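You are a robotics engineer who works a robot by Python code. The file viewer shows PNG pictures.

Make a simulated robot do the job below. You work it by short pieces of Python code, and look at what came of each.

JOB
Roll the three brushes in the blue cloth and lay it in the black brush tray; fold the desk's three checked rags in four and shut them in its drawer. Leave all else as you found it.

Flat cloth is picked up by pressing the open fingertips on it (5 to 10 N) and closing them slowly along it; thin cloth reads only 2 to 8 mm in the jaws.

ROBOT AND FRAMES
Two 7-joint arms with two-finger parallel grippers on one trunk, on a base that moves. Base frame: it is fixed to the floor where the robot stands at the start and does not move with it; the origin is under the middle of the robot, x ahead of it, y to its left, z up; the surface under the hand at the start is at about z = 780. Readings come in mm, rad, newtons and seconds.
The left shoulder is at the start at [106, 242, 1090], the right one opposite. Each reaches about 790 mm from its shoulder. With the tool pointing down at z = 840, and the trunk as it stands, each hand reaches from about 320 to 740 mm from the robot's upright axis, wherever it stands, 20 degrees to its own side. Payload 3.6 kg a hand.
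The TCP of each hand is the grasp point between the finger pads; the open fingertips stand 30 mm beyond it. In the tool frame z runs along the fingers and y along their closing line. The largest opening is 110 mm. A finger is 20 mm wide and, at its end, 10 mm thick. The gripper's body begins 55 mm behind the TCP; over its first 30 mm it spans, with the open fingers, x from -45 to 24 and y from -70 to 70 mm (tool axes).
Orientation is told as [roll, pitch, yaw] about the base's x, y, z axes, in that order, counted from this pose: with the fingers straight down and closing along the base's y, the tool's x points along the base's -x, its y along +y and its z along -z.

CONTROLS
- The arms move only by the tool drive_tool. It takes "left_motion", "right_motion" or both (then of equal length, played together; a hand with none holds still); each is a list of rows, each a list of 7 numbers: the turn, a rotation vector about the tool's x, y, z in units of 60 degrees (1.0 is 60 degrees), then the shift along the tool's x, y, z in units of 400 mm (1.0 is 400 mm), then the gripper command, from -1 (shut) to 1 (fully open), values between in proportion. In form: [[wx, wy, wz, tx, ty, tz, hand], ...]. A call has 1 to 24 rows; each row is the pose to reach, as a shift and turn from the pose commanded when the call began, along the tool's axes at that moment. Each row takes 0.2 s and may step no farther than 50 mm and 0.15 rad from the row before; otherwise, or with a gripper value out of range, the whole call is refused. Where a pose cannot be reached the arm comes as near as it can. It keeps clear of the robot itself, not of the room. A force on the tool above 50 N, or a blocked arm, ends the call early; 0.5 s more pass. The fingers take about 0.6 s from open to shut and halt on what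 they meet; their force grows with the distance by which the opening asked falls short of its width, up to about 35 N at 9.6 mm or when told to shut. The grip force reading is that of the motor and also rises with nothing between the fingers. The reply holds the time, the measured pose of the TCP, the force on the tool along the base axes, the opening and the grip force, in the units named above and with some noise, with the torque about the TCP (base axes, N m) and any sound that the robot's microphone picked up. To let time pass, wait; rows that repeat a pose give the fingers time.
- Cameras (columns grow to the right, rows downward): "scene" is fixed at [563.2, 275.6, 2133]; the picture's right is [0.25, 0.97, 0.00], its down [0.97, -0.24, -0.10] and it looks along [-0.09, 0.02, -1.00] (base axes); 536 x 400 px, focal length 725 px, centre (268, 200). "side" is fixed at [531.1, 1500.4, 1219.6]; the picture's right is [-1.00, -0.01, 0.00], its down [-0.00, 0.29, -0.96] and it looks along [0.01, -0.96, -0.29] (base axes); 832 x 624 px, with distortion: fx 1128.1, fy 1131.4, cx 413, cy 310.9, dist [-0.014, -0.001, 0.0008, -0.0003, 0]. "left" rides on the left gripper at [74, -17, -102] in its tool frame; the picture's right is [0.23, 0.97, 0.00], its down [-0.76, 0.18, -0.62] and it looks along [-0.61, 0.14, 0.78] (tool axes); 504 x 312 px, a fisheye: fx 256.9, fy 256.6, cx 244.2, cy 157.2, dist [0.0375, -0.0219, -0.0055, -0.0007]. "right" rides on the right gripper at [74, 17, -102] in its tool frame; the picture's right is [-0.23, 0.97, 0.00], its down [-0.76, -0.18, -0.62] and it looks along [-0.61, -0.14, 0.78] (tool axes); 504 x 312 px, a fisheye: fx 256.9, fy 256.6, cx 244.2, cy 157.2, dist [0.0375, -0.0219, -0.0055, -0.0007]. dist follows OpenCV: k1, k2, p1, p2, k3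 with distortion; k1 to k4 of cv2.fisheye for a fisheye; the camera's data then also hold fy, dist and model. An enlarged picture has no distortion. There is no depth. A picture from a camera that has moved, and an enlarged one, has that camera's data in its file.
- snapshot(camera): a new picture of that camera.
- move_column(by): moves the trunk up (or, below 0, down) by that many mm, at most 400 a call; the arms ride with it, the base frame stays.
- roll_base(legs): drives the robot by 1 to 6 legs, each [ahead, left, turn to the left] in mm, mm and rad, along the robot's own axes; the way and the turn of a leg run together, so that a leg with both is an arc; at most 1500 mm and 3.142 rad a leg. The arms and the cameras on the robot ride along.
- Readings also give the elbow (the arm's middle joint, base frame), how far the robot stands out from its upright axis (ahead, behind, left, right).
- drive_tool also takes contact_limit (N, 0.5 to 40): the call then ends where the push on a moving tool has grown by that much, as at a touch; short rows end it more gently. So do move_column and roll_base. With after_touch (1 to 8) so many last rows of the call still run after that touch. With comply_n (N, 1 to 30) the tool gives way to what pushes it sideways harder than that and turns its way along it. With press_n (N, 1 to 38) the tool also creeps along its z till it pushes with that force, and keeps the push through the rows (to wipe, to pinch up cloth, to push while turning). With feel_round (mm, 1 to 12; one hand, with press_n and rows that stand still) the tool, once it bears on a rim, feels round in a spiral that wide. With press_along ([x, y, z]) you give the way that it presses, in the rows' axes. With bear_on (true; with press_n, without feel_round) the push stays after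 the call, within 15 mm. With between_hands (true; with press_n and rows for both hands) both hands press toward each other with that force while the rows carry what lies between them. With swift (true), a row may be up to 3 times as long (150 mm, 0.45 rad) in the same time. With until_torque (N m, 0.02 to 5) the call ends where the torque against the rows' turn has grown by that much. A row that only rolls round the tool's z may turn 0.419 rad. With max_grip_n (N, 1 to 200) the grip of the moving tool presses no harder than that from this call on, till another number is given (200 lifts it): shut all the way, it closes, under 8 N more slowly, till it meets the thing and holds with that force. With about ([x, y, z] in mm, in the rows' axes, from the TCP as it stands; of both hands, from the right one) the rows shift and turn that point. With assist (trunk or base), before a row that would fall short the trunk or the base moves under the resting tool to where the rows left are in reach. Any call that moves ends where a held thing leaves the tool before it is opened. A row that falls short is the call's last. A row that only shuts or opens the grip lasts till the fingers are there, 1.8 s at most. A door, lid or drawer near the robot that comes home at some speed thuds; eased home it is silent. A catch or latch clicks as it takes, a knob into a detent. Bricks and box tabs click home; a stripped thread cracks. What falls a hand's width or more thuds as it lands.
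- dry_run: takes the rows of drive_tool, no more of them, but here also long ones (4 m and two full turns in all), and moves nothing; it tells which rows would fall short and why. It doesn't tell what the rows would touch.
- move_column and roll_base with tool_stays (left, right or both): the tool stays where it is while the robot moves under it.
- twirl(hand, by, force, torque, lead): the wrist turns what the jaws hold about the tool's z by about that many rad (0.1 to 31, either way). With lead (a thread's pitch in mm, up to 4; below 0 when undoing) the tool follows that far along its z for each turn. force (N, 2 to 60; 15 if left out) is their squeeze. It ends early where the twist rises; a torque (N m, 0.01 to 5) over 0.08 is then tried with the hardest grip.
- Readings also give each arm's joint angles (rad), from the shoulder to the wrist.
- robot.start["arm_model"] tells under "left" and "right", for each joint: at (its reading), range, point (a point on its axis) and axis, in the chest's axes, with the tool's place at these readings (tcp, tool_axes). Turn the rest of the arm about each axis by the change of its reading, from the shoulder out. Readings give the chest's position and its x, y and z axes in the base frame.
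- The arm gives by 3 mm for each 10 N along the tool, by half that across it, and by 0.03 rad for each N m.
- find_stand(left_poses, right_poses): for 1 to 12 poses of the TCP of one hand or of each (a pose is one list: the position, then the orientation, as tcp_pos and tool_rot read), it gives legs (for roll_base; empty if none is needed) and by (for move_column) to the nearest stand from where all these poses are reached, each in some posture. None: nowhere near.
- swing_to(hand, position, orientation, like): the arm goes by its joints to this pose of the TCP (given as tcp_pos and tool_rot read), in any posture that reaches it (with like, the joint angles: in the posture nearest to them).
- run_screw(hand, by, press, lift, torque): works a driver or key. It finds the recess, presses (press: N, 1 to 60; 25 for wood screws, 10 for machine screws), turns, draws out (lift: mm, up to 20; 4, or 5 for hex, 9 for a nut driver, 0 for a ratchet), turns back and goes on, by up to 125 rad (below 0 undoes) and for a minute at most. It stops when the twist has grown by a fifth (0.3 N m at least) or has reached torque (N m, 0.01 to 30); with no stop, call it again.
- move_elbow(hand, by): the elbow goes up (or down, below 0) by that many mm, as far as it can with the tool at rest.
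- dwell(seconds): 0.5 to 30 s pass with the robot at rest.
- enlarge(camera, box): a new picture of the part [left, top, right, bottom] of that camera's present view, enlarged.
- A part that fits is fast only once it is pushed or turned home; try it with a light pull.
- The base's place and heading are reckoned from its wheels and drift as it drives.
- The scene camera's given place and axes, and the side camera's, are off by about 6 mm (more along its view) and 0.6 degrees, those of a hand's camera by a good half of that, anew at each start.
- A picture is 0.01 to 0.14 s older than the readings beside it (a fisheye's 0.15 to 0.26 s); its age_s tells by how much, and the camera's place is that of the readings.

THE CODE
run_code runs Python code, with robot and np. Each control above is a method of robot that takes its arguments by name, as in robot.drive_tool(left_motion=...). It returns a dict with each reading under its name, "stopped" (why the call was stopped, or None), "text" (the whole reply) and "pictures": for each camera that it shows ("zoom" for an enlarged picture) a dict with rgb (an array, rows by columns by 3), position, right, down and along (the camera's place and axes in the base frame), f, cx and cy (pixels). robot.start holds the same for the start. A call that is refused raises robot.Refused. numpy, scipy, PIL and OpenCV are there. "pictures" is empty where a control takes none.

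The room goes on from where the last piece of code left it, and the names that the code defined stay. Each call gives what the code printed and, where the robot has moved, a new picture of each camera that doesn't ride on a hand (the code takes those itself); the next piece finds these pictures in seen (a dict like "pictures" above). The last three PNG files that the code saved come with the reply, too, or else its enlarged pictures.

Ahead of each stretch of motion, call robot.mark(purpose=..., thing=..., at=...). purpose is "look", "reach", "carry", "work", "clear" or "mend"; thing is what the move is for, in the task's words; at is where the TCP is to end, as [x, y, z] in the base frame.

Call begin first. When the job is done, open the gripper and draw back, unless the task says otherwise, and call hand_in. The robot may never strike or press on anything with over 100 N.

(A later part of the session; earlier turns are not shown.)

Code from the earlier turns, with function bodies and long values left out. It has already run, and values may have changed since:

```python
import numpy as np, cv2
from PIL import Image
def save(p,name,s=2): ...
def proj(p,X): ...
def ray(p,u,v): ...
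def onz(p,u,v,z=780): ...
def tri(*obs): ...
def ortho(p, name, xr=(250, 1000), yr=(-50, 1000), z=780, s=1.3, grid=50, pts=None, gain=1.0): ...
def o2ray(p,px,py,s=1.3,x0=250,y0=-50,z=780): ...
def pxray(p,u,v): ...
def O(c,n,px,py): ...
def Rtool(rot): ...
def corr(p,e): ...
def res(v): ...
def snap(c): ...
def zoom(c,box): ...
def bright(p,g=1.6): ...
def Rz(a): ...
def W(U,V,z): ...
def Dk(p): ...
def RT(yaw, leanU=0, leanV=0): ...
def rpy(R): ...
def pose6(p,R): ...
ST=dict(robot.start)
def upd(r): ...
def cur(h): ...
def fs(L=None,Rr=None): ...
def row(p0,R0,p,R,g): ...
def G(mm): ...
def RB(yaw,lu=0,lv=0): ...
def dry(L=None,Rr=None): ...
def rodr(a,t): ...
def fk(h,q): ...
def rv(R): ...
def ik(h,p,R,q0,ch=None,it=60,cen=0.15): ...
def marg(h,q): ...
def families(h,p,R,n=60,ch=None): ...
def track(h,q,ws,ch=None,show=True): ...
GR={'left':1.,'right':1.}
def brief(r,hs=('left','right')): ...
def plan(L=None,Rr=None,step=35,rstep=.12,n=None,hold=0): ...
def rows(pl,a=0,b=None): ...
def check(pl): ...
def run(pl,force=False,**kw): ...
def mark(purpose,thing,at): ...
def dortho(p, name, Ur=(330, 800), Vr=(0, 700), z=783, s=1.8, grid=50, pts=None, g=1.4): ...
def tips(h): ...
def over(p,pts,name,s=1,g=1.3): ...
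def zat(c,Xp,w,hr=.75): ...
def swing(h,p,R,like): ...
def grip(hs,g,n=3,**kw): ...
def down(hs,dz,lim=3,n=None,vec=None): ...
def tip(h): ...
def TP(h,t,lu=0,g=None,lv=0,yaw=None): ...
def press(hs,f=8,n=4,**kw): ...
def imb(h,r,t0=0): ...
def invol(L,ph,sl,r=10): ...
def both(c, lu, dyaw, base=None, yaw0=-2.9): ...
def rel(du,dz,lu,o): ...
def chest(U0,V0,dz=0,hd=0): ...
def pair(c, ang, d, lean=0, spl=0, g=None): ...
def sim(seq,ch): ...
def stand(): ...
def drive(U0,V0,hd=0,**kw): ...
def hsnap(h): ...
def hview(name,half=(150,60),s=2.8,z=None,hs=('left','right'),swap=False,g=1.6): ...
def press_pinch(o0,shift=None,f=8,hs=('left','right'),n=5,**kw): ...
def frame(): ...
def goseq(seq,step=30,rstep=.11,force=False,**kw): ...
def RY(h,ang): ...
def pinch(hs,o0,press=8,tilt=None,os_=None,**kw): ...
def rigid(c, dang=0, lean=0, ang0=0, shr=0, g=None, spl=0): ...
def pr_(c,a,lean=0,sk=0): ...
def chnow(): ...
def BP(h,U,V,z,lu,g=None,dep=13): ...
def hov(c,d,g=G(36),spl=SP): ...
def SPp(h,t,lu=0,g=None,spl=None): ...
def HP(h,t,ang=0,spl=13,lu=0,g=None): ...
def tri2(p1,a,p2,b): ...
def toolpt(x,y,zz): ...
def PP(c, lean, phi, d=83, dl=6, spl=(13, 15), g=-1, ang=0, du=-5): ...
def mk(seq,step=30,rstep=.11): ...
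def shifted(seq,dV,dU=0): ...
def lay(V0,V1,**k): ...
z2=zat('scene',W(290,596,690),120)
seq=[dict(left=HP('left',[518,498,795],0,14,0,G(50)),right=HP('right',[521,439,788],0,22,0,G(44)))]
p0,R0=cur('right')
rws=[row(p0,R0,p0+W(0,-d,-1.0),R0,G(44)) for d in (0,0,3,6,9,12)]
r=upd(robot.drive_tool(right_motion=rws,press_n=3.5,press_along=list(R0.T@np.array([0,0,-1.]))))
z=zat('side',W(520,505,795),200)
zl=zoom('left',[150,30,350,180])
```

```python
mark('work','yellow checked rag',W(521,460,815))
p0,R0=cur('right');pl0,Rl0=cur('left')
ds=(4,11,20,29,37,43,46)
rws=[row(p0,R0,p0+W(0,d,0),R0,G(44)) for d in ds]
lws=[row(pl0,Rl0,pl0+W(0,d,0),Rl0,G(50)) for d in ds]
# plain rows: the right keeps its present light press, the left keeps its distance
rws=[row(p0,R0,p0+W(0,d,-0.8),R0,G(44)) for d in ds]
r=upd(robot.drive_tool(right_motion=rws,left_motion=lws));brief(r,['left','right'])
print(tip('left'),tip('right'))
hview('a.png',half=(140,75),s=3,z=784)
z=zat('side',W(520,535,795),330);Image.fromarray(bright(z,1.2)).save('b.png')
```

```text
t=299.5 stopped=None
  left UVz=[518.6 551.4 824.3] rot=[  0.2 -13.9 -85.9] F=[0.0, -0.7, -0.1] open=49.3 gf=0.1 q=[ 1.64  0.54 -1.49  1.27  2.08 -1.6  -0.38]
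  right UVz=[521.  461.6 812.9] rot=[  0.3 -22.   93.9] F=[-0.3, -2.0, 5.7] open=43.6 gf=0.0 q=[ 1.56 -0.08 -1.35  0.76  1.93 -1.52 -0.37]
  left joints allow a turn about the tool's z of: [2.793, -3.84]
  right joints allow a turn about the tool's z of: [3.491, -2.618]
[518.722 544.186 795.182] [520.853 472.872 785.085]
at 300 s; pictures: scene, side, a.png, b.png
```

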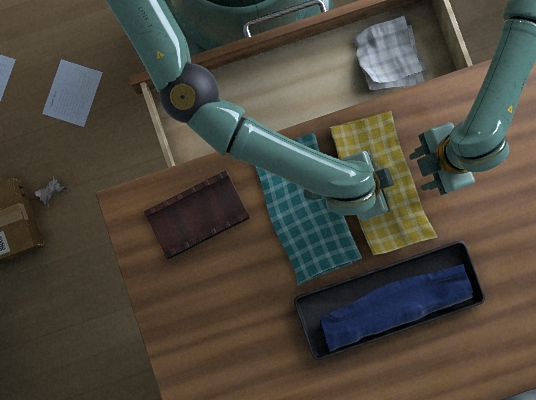

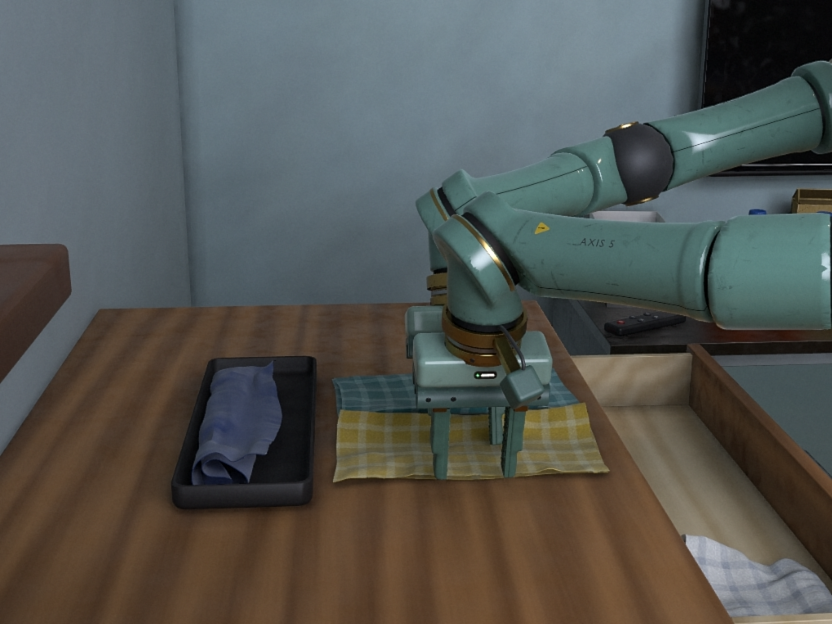

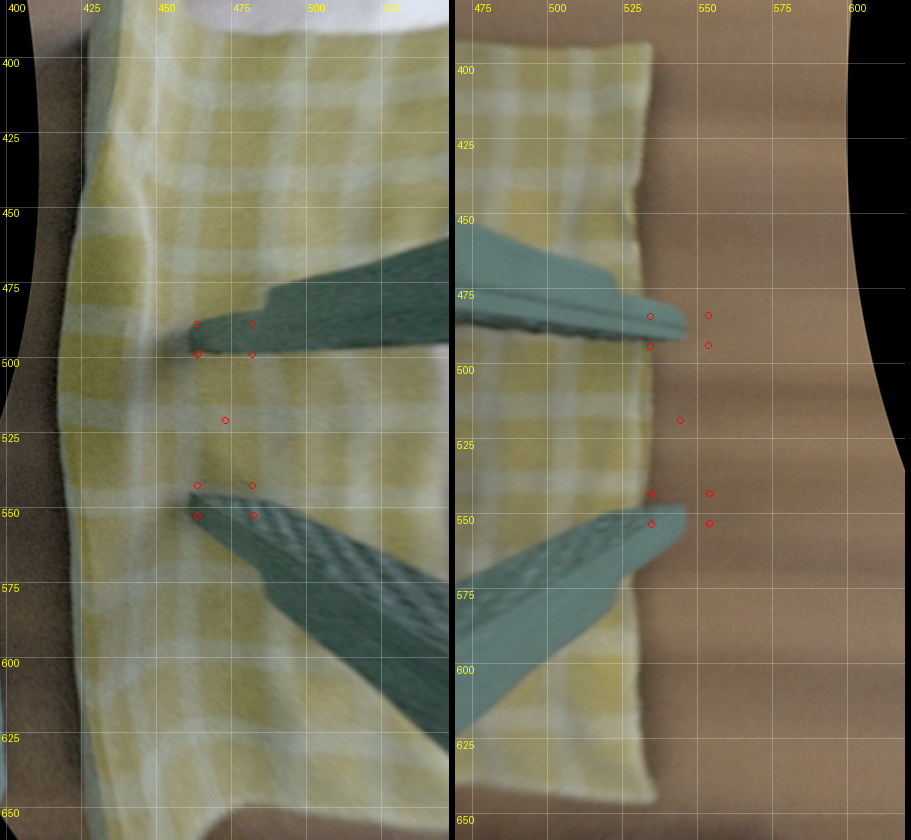

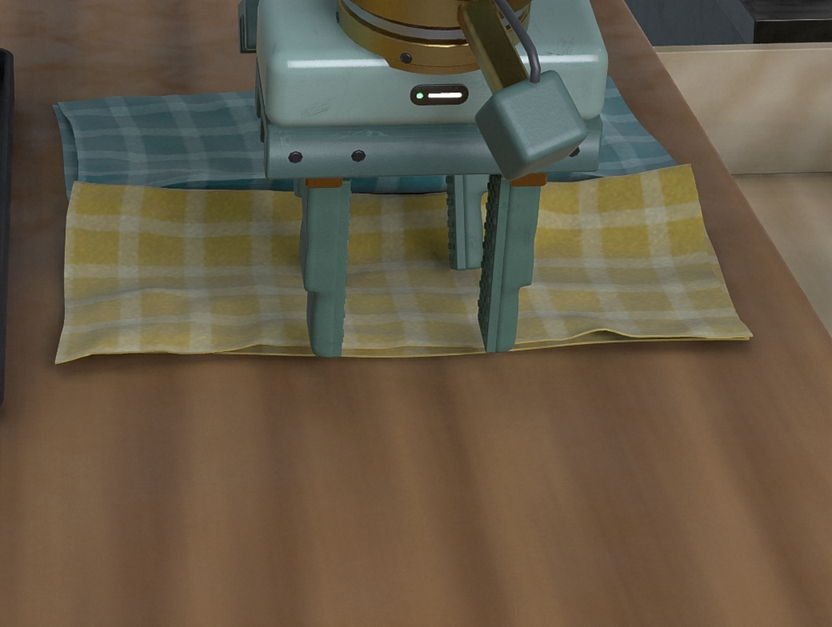

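```python
mark('reach','yellow checked rag',W(521,422,814))
pl=plan(None,[HP('right',[521,468,800],0,18,0,G(46)),HP('right',[521,445,814],0,10,0,G(50)),HP('right',[521,425,808],0,5,0,G(52)),HP('right',[521,423,787],0,4,0,G(52))],step=14,rstep=.09)
r=run(pl)
print(tip('left'),tip('right'))
hview('a.png',half=(140,75),s=3,z=784)
z=zat('side',W(520,535,795),330);Image.fromarray(bright(z,1.2)).save('b.png')
```

```text
t=301.7 stopped=None
  right UVz=[520.6 421.3 814.5] rot=[ 0.  -4.3 93.7] F=[-0.3, -0.2, 0.0] open=49.7 gf=0.2 q=[ 1.63 -0.11 -1.45  0.73  1.93 -1.76 -0.19]
  right joints allow a turn about the tool's z of: [3.316, -2.793]
[518.735 544.385 795.482] [520.565 423.518 784.584]
at 302 s; pictures: scene, side, a.png, b.png
```

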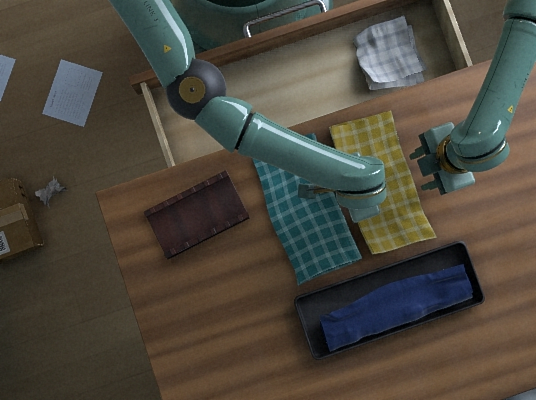

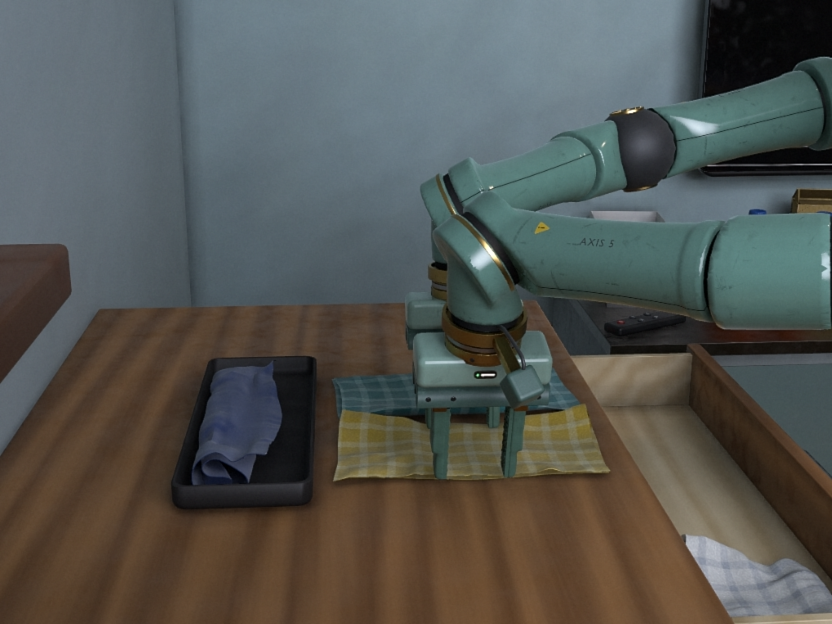

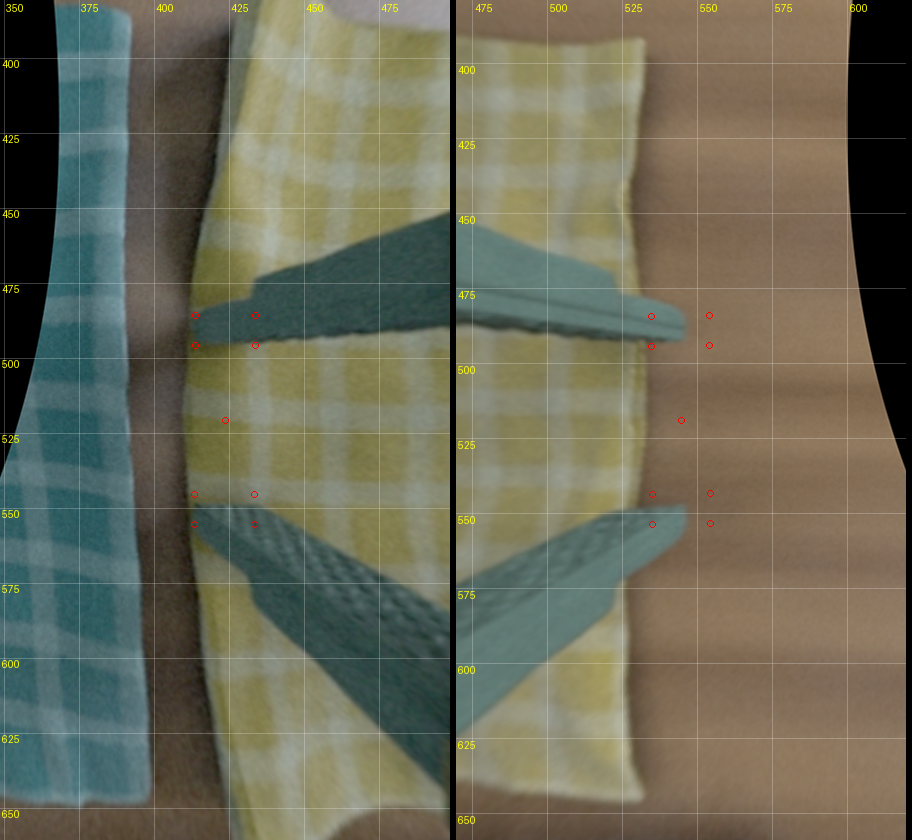

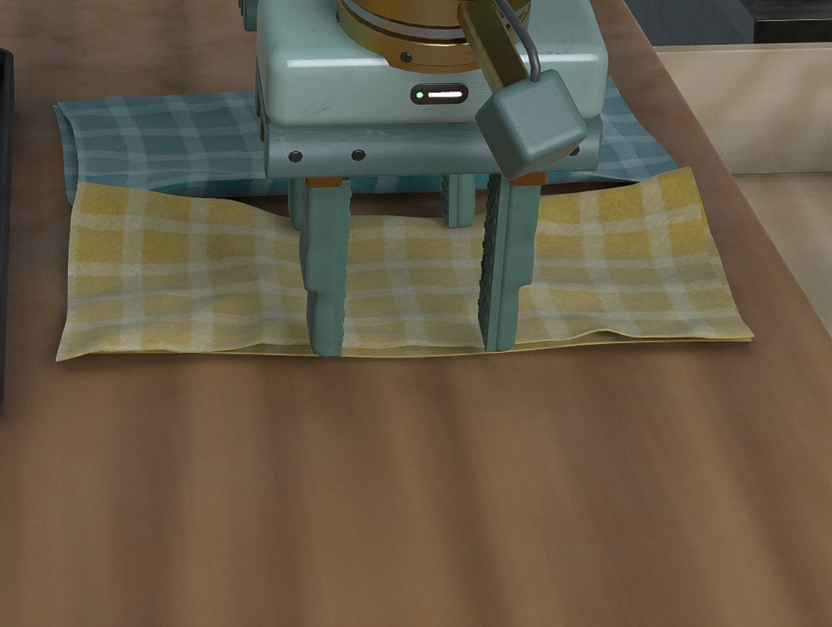

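```python
mark('work','yellow checked rag',W(521,425,845))
def spine_pinch(h,o0,f=7,dz=-2.5,dv=0):
    R=cur(h)[1];tq=(R.T@np.array(ST[h+'_torque']))[0]+.03*(R.T@np.array(ST[h+'_wrist_force']))[1]
    p0,R0=cur(h)
    r=upd(robot.drive_tool(**{h+'_motion':[row(p0,R0,p0+W(0,dv,dz),R0,GR[h])]*3},press_n=f));brief(r,[h])
    tl=float(np.clip(.04*imb(h,r,tq),-.012,.012));print('tilt',tl)
    return pinch([h],o0,press=f,tilt={h:tl},os_=[o0*.76,o0*.52,o0*.28,0,0])
r=spine_pinch('right',50,dv=-1)
print(tip('left'),tip('right'))
zr=zoom('right',[160,40,320,170]);Image.fromarray(bright(zr,1.6)).save('c.png')
hview('a.png',half=(140,75),s=3,z=784)
z=zat('side',W(520,535,795),330);Image.fromarray(bright(z,1.2)).save('b.png')
```

```text
t=302.8 stopped=None
  right UVz=[520.5 420.5 811.8] rot=[ 0.1 -4.3 93.7] F=[-0.4, 0.8, 7.4] open=52.6 gf=0.1 q=[ 1.62 -0.12 -1.45  0.72  1.93 -1.76 -0.2 ]
  left_mean force: [0.15, -0.43, -0.21]
  right_mean force: [-0.22, 0.55, 8.82]
  right joints allow a turn about the tool's z of: [3.316, -2.793]
tilt -0.008789509528883459
t=309.6 stopped=None
  right UVz=[520.7 420.7 811.9] rot=[ 0.1 -4.1 93.6] F=[0.1, -0.3, 5.6] open=8.3 gf=16.4 q=[ 1.62 -0.12 -1.45  0.72  1.92 -1.76 -0.2 ]
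  left_mean force: [0.24, -0.33, -0.1]
  right_mean force: [-0.01, -0.09, 7.05]
  right joints allow a turn about the tool's z of: [3.316, -2.793]
[518.429 544.306 795.582] [520.667 422.786 781.976]
at 310 s; pictures: scene, side, c.png, a.png, b.png
```

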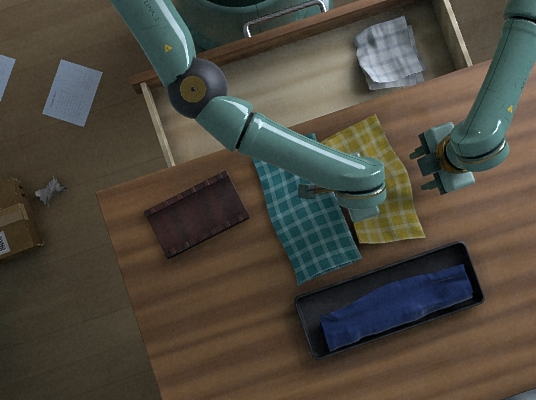

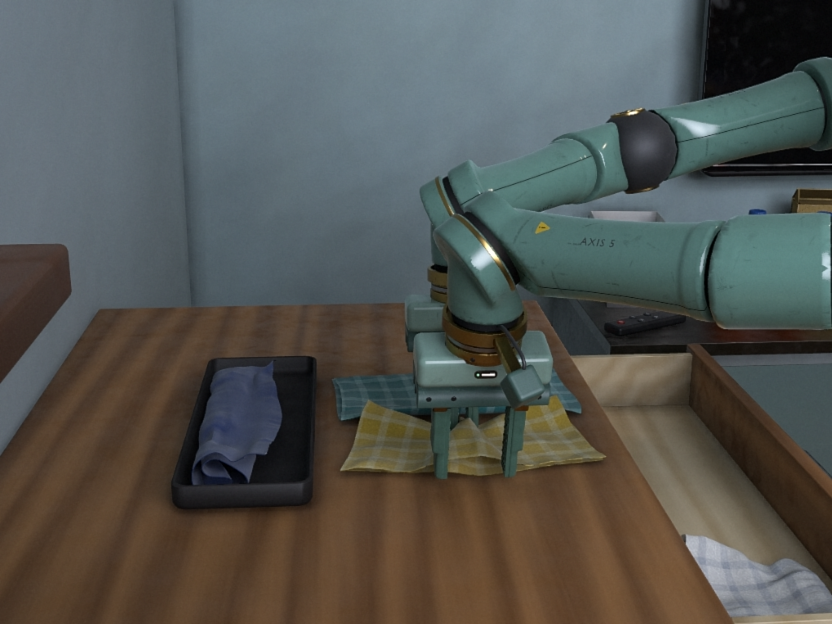

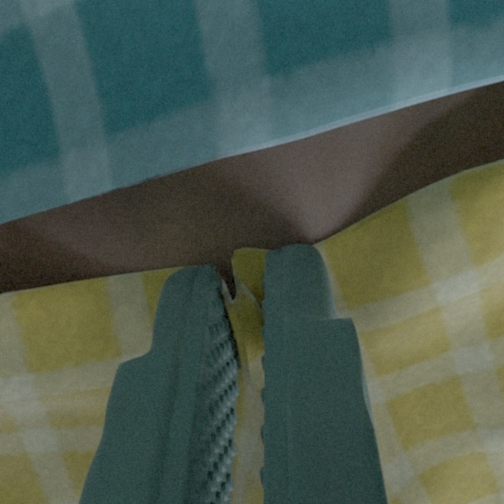

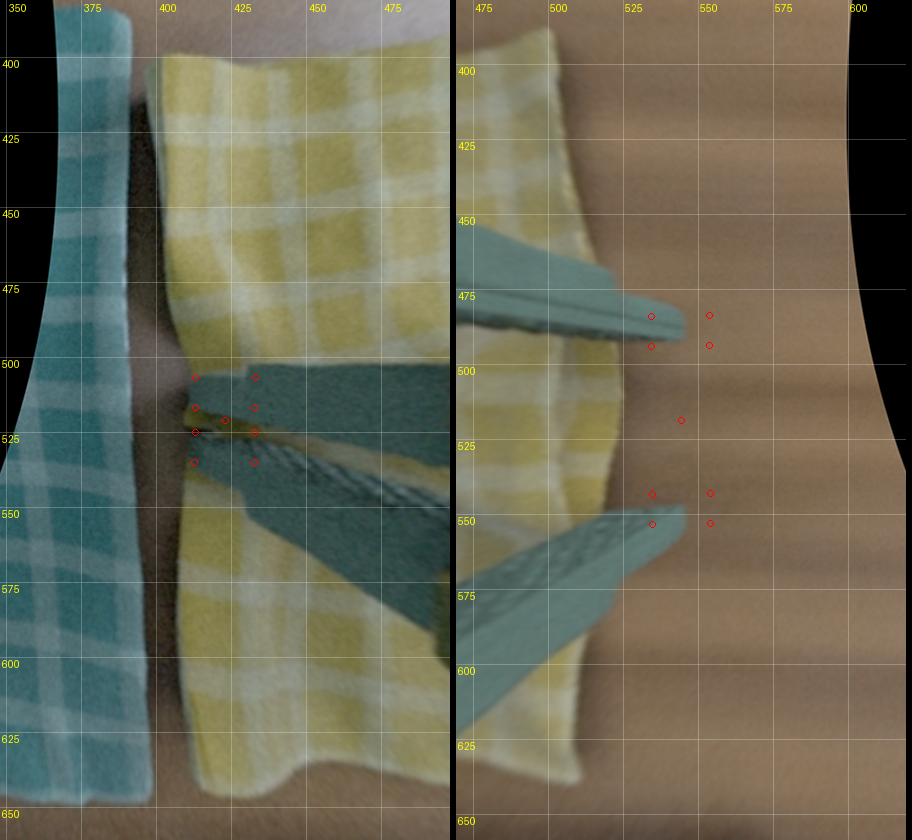

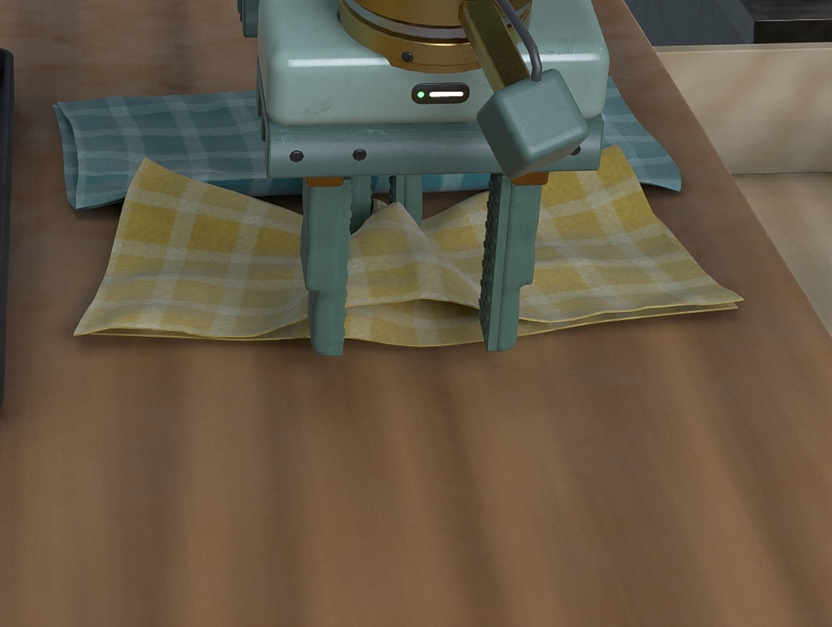

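```python
print(tip('left'),tip('right'),GR,{k:ST[k] for k in ST if 'open' in k or 'grip' in k})
z=zat('side',W(520,520,790),170);Image.fromarray(bright(z,1.2)).save('b.png')
zl=zoom('left',[150,50,350,200]);Image.fromarray(bright(zl,1.2)).save('c.png')
dortho(zl,'a.png',Ur=(460,580),Vr=(470,560),z=784,s=6,grid=10,g=1.3,pts=[Dk(x) for x in tips('left')])
print({k:zl[k] for k in zl if k not in('rgb',)})
```

```text
[518.429 544.306 795.582] [520.667 422.786 781.976] {'left': -0.09090909090909094, 'right': -1.0} {'left_opening': 49.3, 'right_opening': 8.3}
{'position': array([454.8, 680.7, 907. ]), 'right': array([ 0.956,  0.29 , -0.051]), 'down': array([ 0.217, -0.576,  0.788]), 'along': array([ 0.199, -0.764, -0.613]), 'f': 581.8, 'cx': 235.6, 'cy': 336.2, 'age_s': 0.223}
at 310 s; pictures: b.png, c.png, a.png
```

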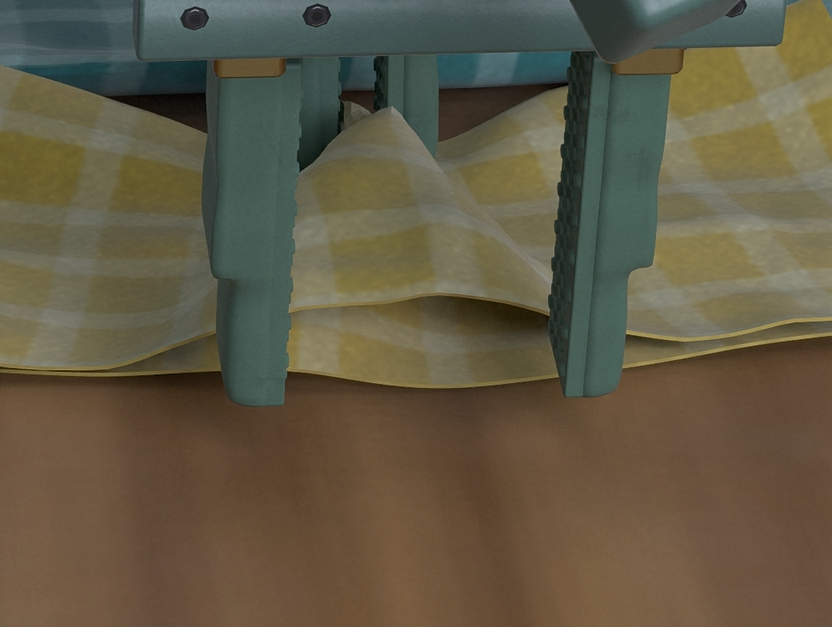

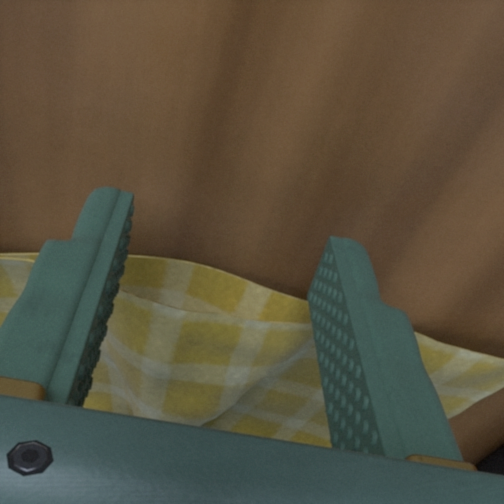

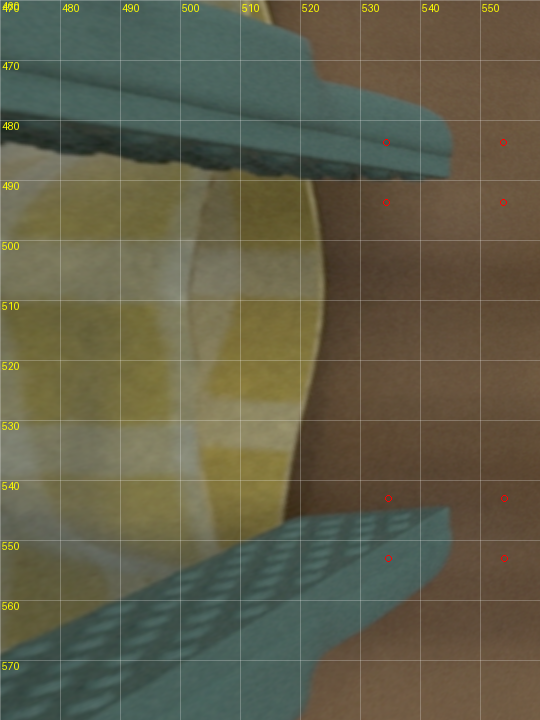

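```python
mark('work','yellow checked rag',W(521,432,840))
r=grip(['right'],-1,1)
if r['right_opening']<7:
    seq=[dict(left=HP('left',[518.5,530,800],0,14,0,G(50)),right=HP('right',[521,426,795],0,4,0,-1)),
         dict(left=HP('left',[518.5,518,803],0,14,0,G(50)),right=HP('right',[521,433,812],0,5,0,-1))]
    r=goseq(seq,step=9,rstep=.1)
print(tip('left'),tip('right'))
z=zat('side',W(520,520,795),300);Image.fromarray(bright(z,1.2)).save('b.png')
zl=zoom('left',[150,50,350,200])
dortho(zl,'a.png',Ur=(460,580),Vr=(460,550),z=784,s=6,grid=10,g=1.3,pts=[Dk(x) for x in tips('left')])
pr=hsnap('right');Image.fromarray(bright(pr,1.5)).resize((1008,624),Image.LANCZOS).save('r.png')
```

```text
t=309.9 stopped=None
  right UVz=[520.7 420.6 811.9] rot=[ 0.1 -4.1 93.6] F=[0.1, -0.3, 5.9] open=8.3 gf=16.4 q=[ 1.62 -0.12 -1.45  0.72  1.92 -1.76 -0.2 ]
  left_mean force: [0.3, -0.3, -0.1]
  right_mean force: [0.04, -0.38, 5.82]
  right joints allow a turn about the tool's z of: [3.316, -2.793]
[518.422 544.206 795.782] [520.661 422.686 781.976]
at 310 s; pictures: scene, side, b.png, a.png, r.png
```

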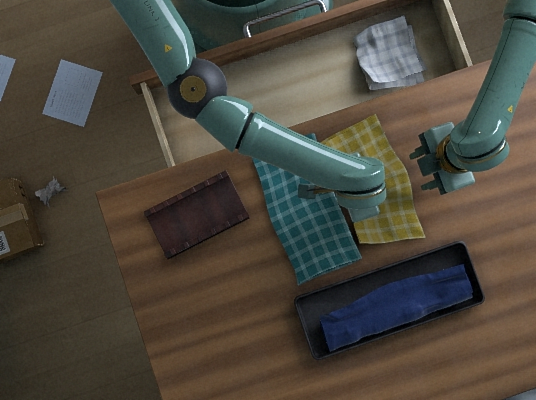

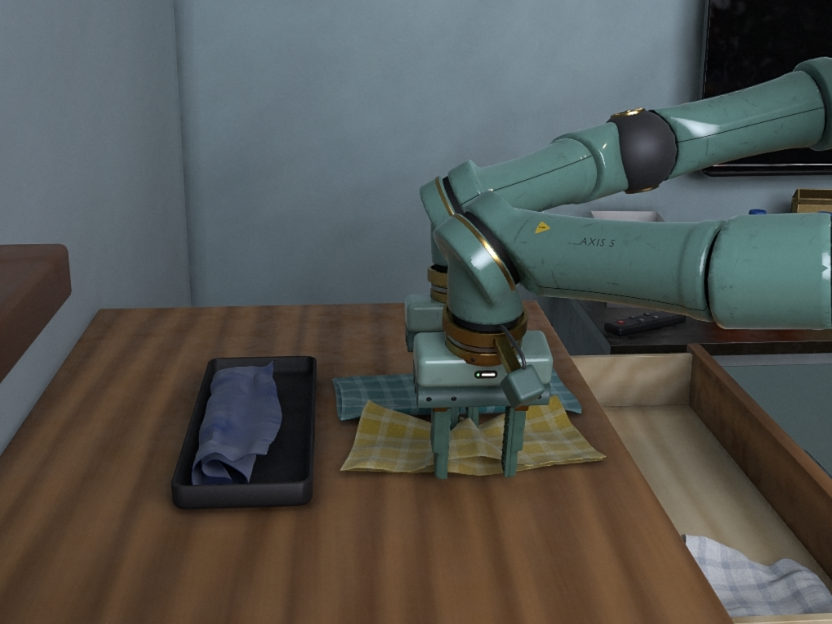

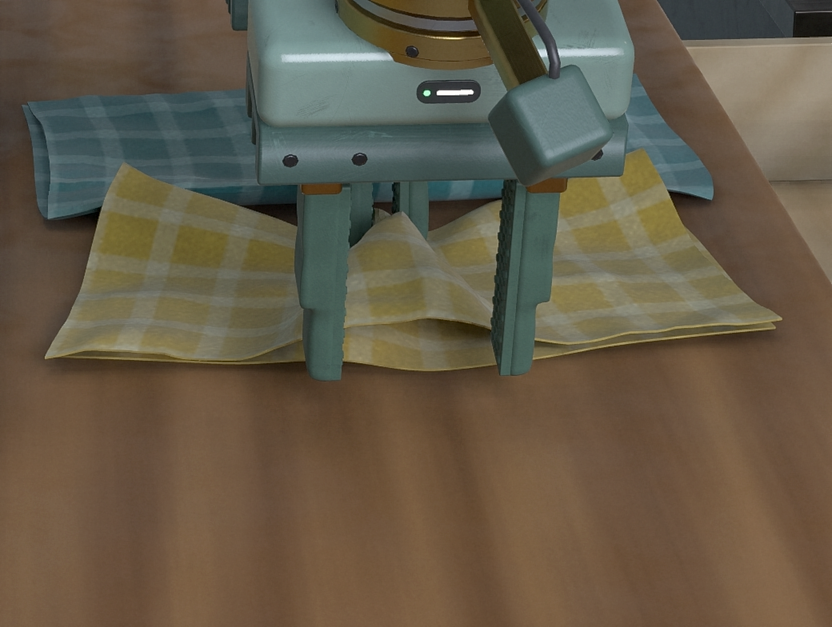

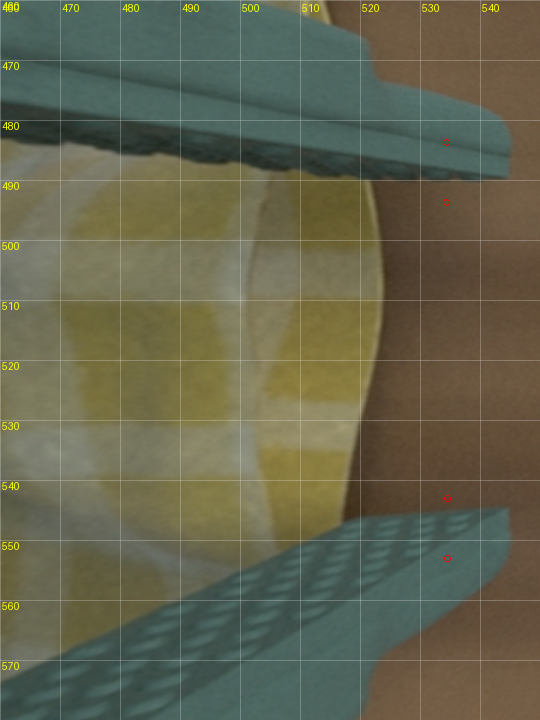

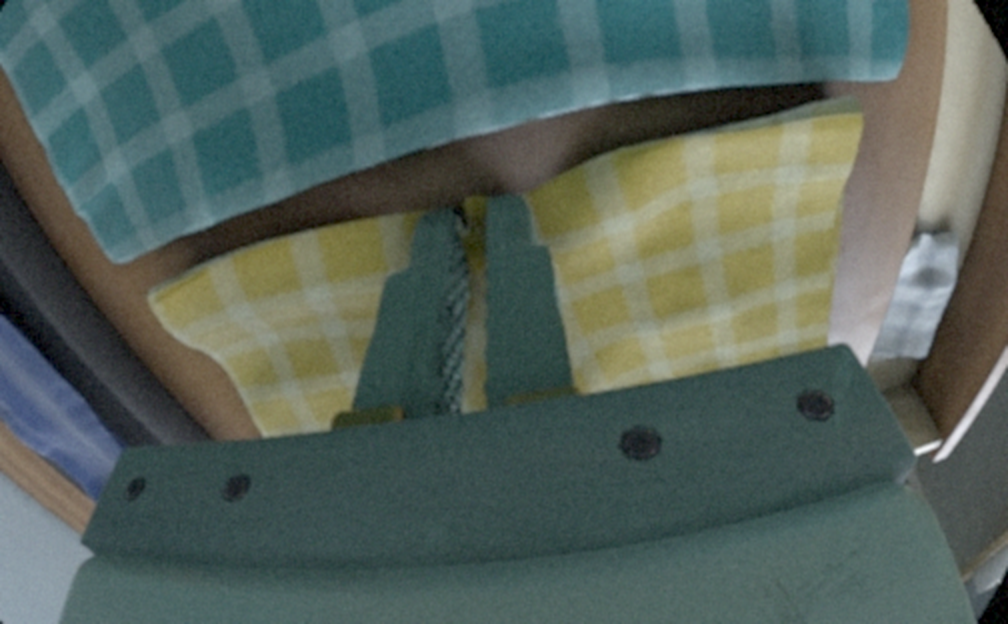

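```python
seq=[dict(left=HP('left',[518.5,532,800],0,14,0,G(50)),right=HP('right',[521,426,795],0,4,0,-1)),
     dict(left=HP('left',[518.5,522,803],0,14,0,G(50)),right=HP('right',[521,433,814],0,5,0,-1))]
r=goseq(seq,step=9,rstep=.1,max_grip_n=200)
print(tip('left'),tip('right'))
z=zat('side',W(520,520,795),300);Image.fromarray(bright(z,1.2)).save('b.png')
zl=zoom('left',[150,50,350,200])
dortho(zl,'a.png',Ur=(460,580),Vr=(460,550),z=784,s=6,grid=10,g=1.3,pts=[Dk(x) for x in tips('left')])
pr=hsnap('right');Image.fromarray(bright(pr,1.5)).resize((1008,624),Image.LANCZOS).save('r.png')
```

```text
rows 6
t=311.5 stopped=None
  left UVz=[518.6 529.  832. ] rot=[  0.  -14.3 -86.3] F=[0.3, -0.3, -0.1] open=49.3 gf=0.0 q=[ 1.65  0.49 -1.49  1.26  2.09 -1.61 -0.35]
  right UVz=[520.9 430.8 841.3] rot=[ 0.2 -4.9 94.1] F=[-0.1, -0.1, -0.3] open=2.5 gf=35.1 q=[ 1.67 -0.14 -1.42  0.71  1.97 -1.82 -0.17]
  left joints allow a turn about the tool's z of: [2.793, -3.84]
  right joints allow a turn about the tool's z of: [3.316, -2.793]
[518.554 521.561 802.925] [520.774 433.344 811.411]
at 312 s; pictures: scene, side, b.png, a.png, r.png
```

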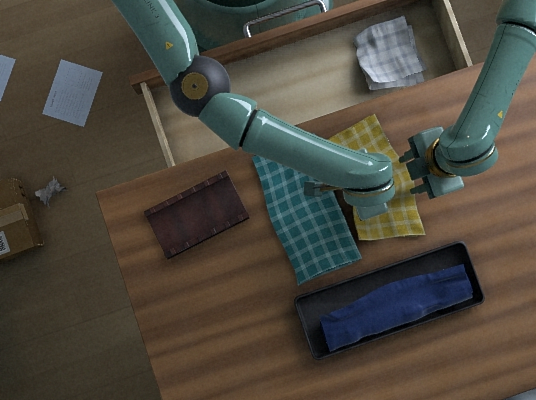

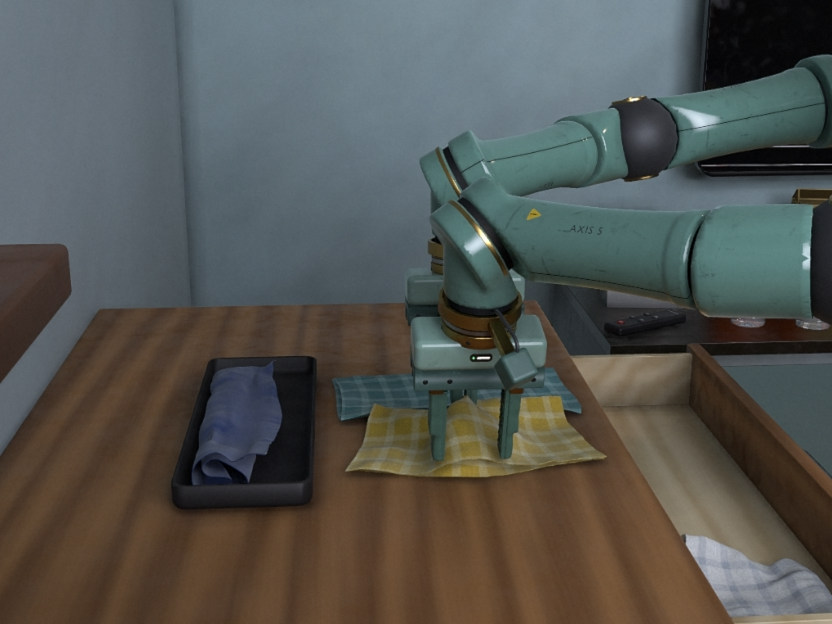

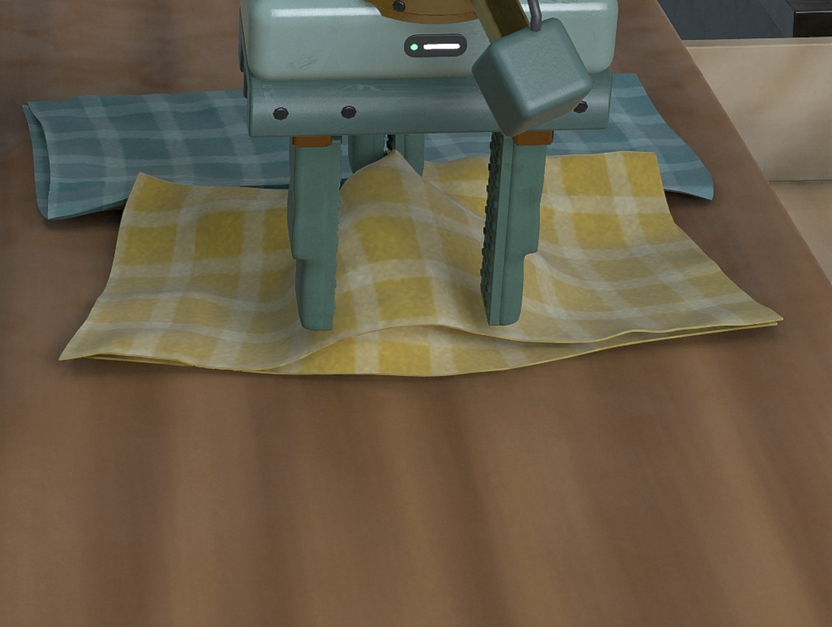

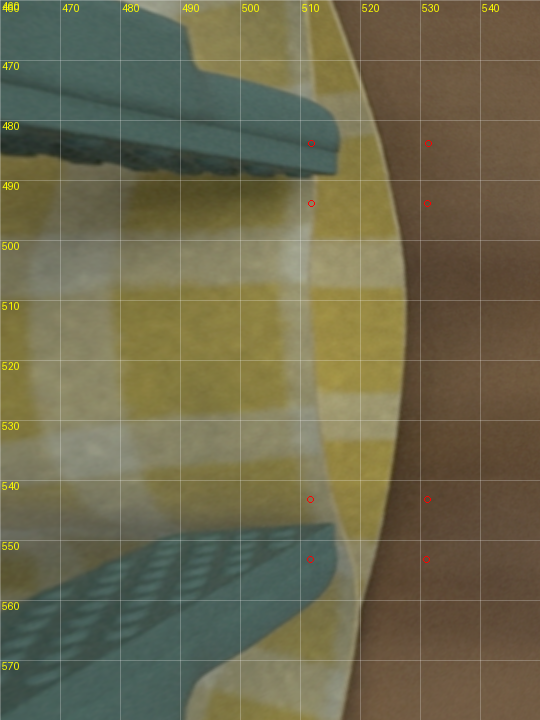

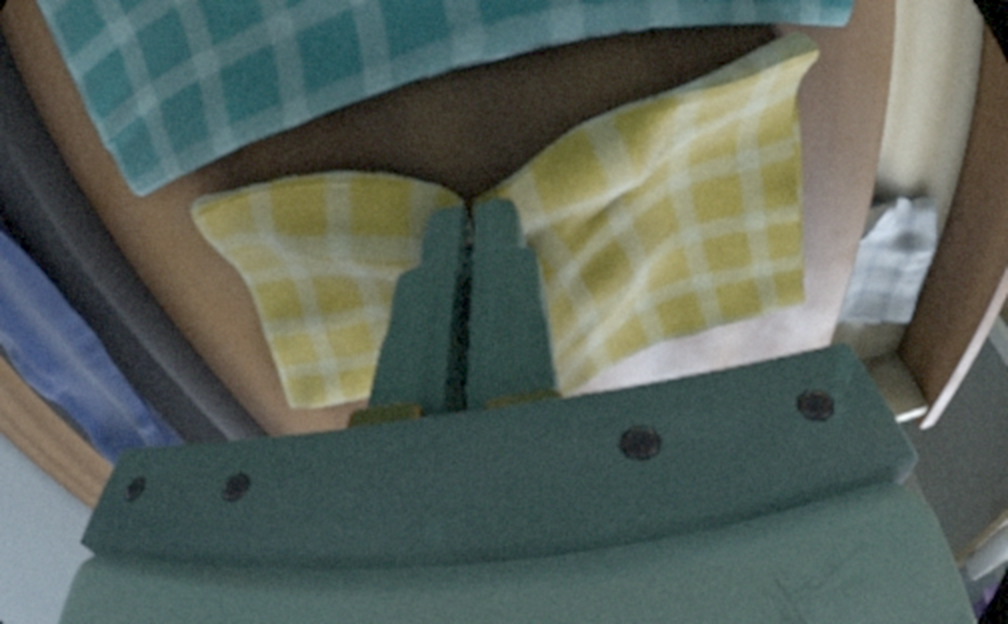

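```python
hview('a.png',half=(150,70),s=3.2,z=784,hs=('left',))
z3=zat('scene',W(515,470,785),170);dortho(z3,'b.png',Ur=(370,670),Vr=(380,560),z=785,s=3,grid=25,g=1.3)
```

```text
at 312 s; pictures: a.png, b.png
```

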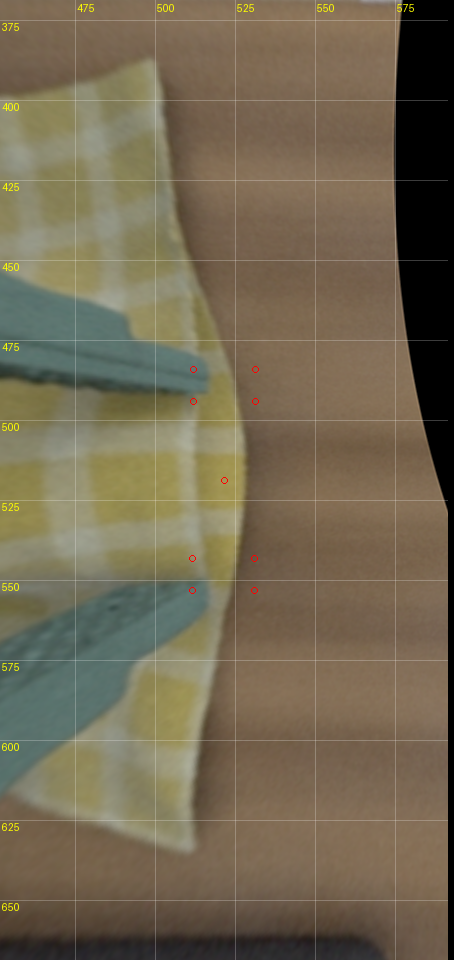

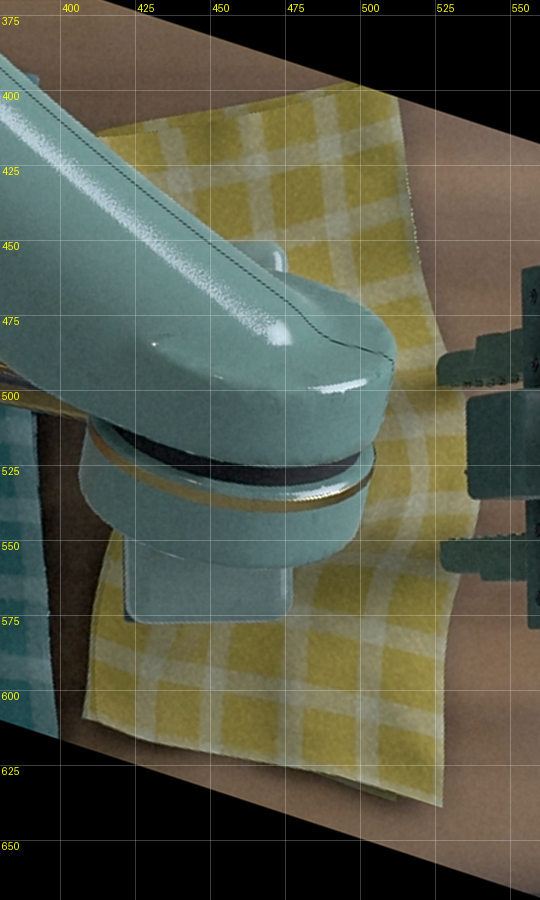

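```python
mark('reach','yellow checked rag',W(511.5,515,814))
seq=[dict(left=HP('left',[513,508,800],2,16,0,G(54)),right=HP('right',[521,433,814],1,7,0,-1)),
     dict(left=HP('left',[511.5,506,787],3,17,0,G(54)),right=HP('right',[521,433,814],2,8,0,-1))]
r=goseq(seq,step=9,rstep=.1)
h='left';R=cur(h)[1];tq=(R.T@np.array(ST[h+'_torque']))[0]+.03*(R.T@np.array(ST[h+'_wrist_force']))[1]
p0,R0=cur(h)
r=upd(robot.drive_tool(left_motion=[row(p0,R0,p0+W(0,0,-3),R0,GR[h])]*3,press_n=10));brief(r,[h])
tl=float(np.clip(.04*imb(h,r,tq),-.012,.012));print('tilt',tl)
r=upd(robot.drive_tool(left_motion=[[tl/(np.pi/3),0,0,0,0,0,G(o)] for o in (46,38)],press_n=10,max_grip_n=200));GR[h]=G(38);brief(r,[h]);print(imb(h,r,tq))
z=zat('side',W(515,520,795),200);Image.fromarray(bright(z,1.2)).save('b.png')
zl=zoom('left',[150,50,350,200]);Image.fromarray(bright(zl,1.2)).save('c.png')
```

```text
rows 5
t=313.1 stopped=None
  left UVz=[511.  514.7 815.9] rot=[ -0.3 -16.9 -82.9] F=[-0.1, -0.2, 0.3] open=53.6 gf=0.0 q=[ 1.61  0.5  -1.48  1.3   2.04 -1.53 -0.3 ]
  right UVz=[521.2 428.7 842.7] rot=[-0.2 -7.9 95.5] F=[-0.5, -0.1, -0.5] open=2.5 gf=35.3 q=[ 1.65 -0.09 -1.39  0.78  1.96 -1.78 -0.2 ]
  left joints allow a turn about the tool's z of: [2.793, -3.84]
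  right joints allow a turn about the tool's z of: [3.316, -2.793]
t=313.9 stopped=None
  left UVz=[511.4 514.2 814.4] rot=[ -0.2 -16.9 -82.9] F=[0.0, 2.1, 11.8] open=53.6 gf=0.0 q=[ 1.6   0.49 -1.48  1.29  2.04 -1.53 -0.3 ]
  left_mean force: [-0.63, 2.12, 13.83]
  right_mean force: [-0.13, -0.14, -0.63]
  left joints allow a turn about the tool's z of: [2.793, -3.84]
tilt 0.004790726318370121
t=314.8 stopped=None
  left UVz=[511.  513.4 814.1] rot=[ -0.3 -17.  -82.8] F=[-0.9, -0.1, 10.3] open=37.8 gf=0.7 q=[ 1.6   0.49 -1.48  1.29  2.04 -1.53 -0.3 ]
  left joints allow a turn about the tool's z of: [2.793, -3.84]
0.03905339144163677
at 315 s; pictures: scene, side, b.png, c.png
```

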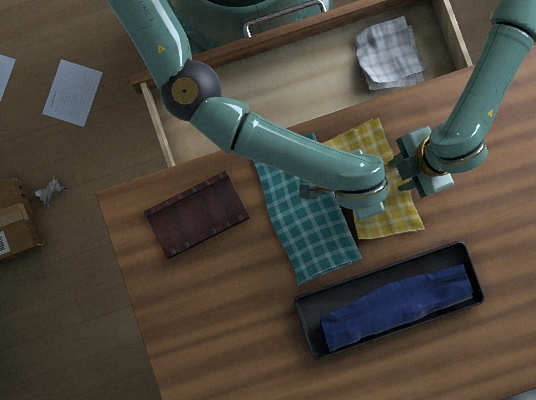

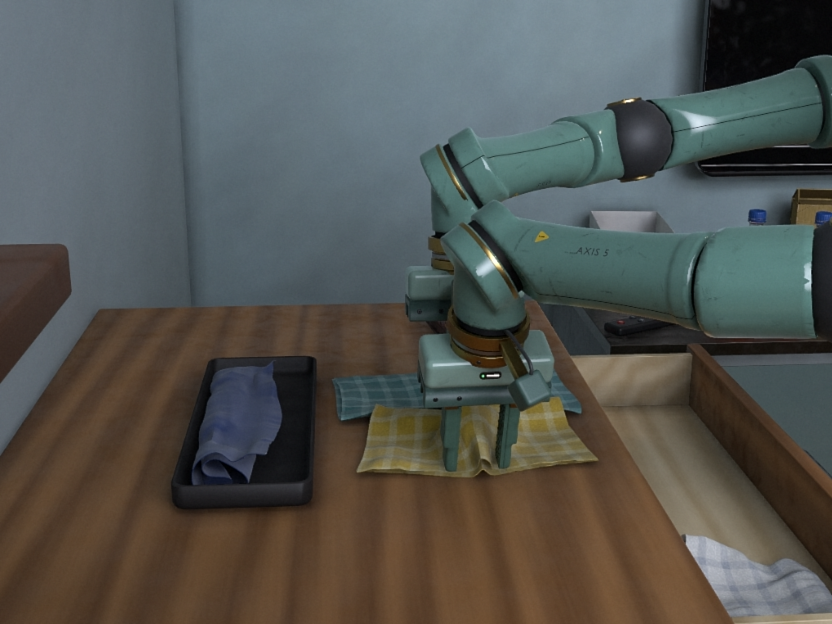

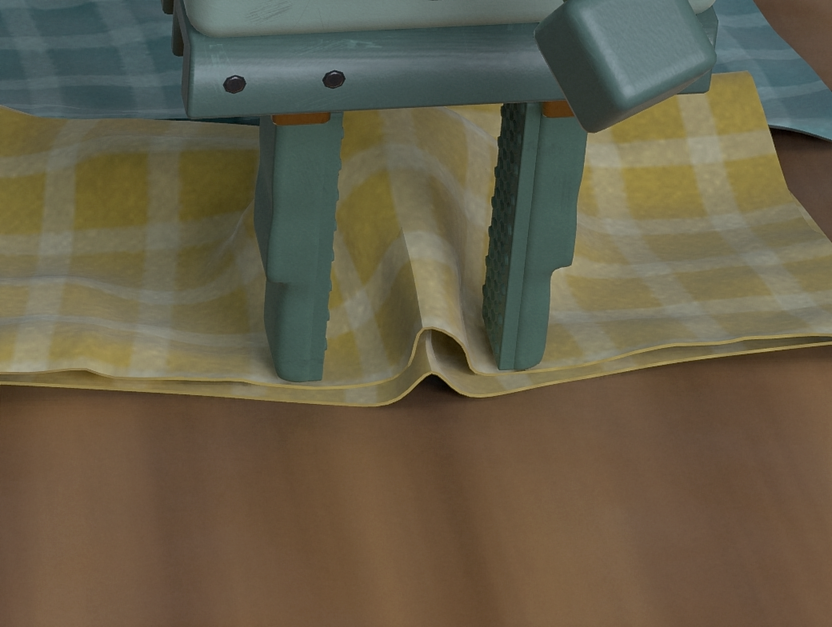

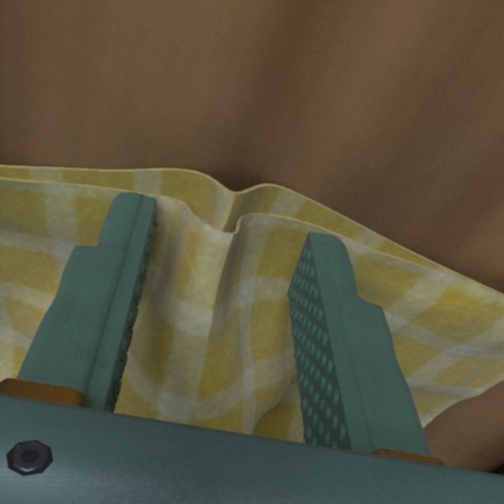

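```python
r=upd(robot.drive_tool(left_motion=[[0,0,0,0,0,0,g] for g in (G(29),G(20),G(11),-1,-1)],press_n=9,max_grip_n=200));GR['left']=-1.;brief(r,['left'])
print(tip('left'),tip('right'))
z=zat('side',W(515,520,795),300);Image.fromarray(bright(z,1.2)).save('b.png')
zl=zoom('left',[150,50,350,200]);Image.fromarray(bright(zl,1.2)).save('c.png')
```

```text
t=321.0 stopped=None
  left UVz=[511.  513.1 814.2] rot=[ -0.4 -16.9 -82.7] F=[0.2, -0.2, 8.7] open=3.2 gf=9.0 q=[ 1.6   0.49 -1.48  1.29  2.04 -1.53 -0.3 ]
  left_mean force: [0.26, -0.4, 9.4]
  right_mean force: [-0.44, 0.06, -0.56]
  left joints allow a turn about the tool's z of: [2.793, -3.84]
[511.295 504.415 785.497] [520.665 432.908 813.685]
at 321 s; pictures: scene, side, b.png, c.png
```

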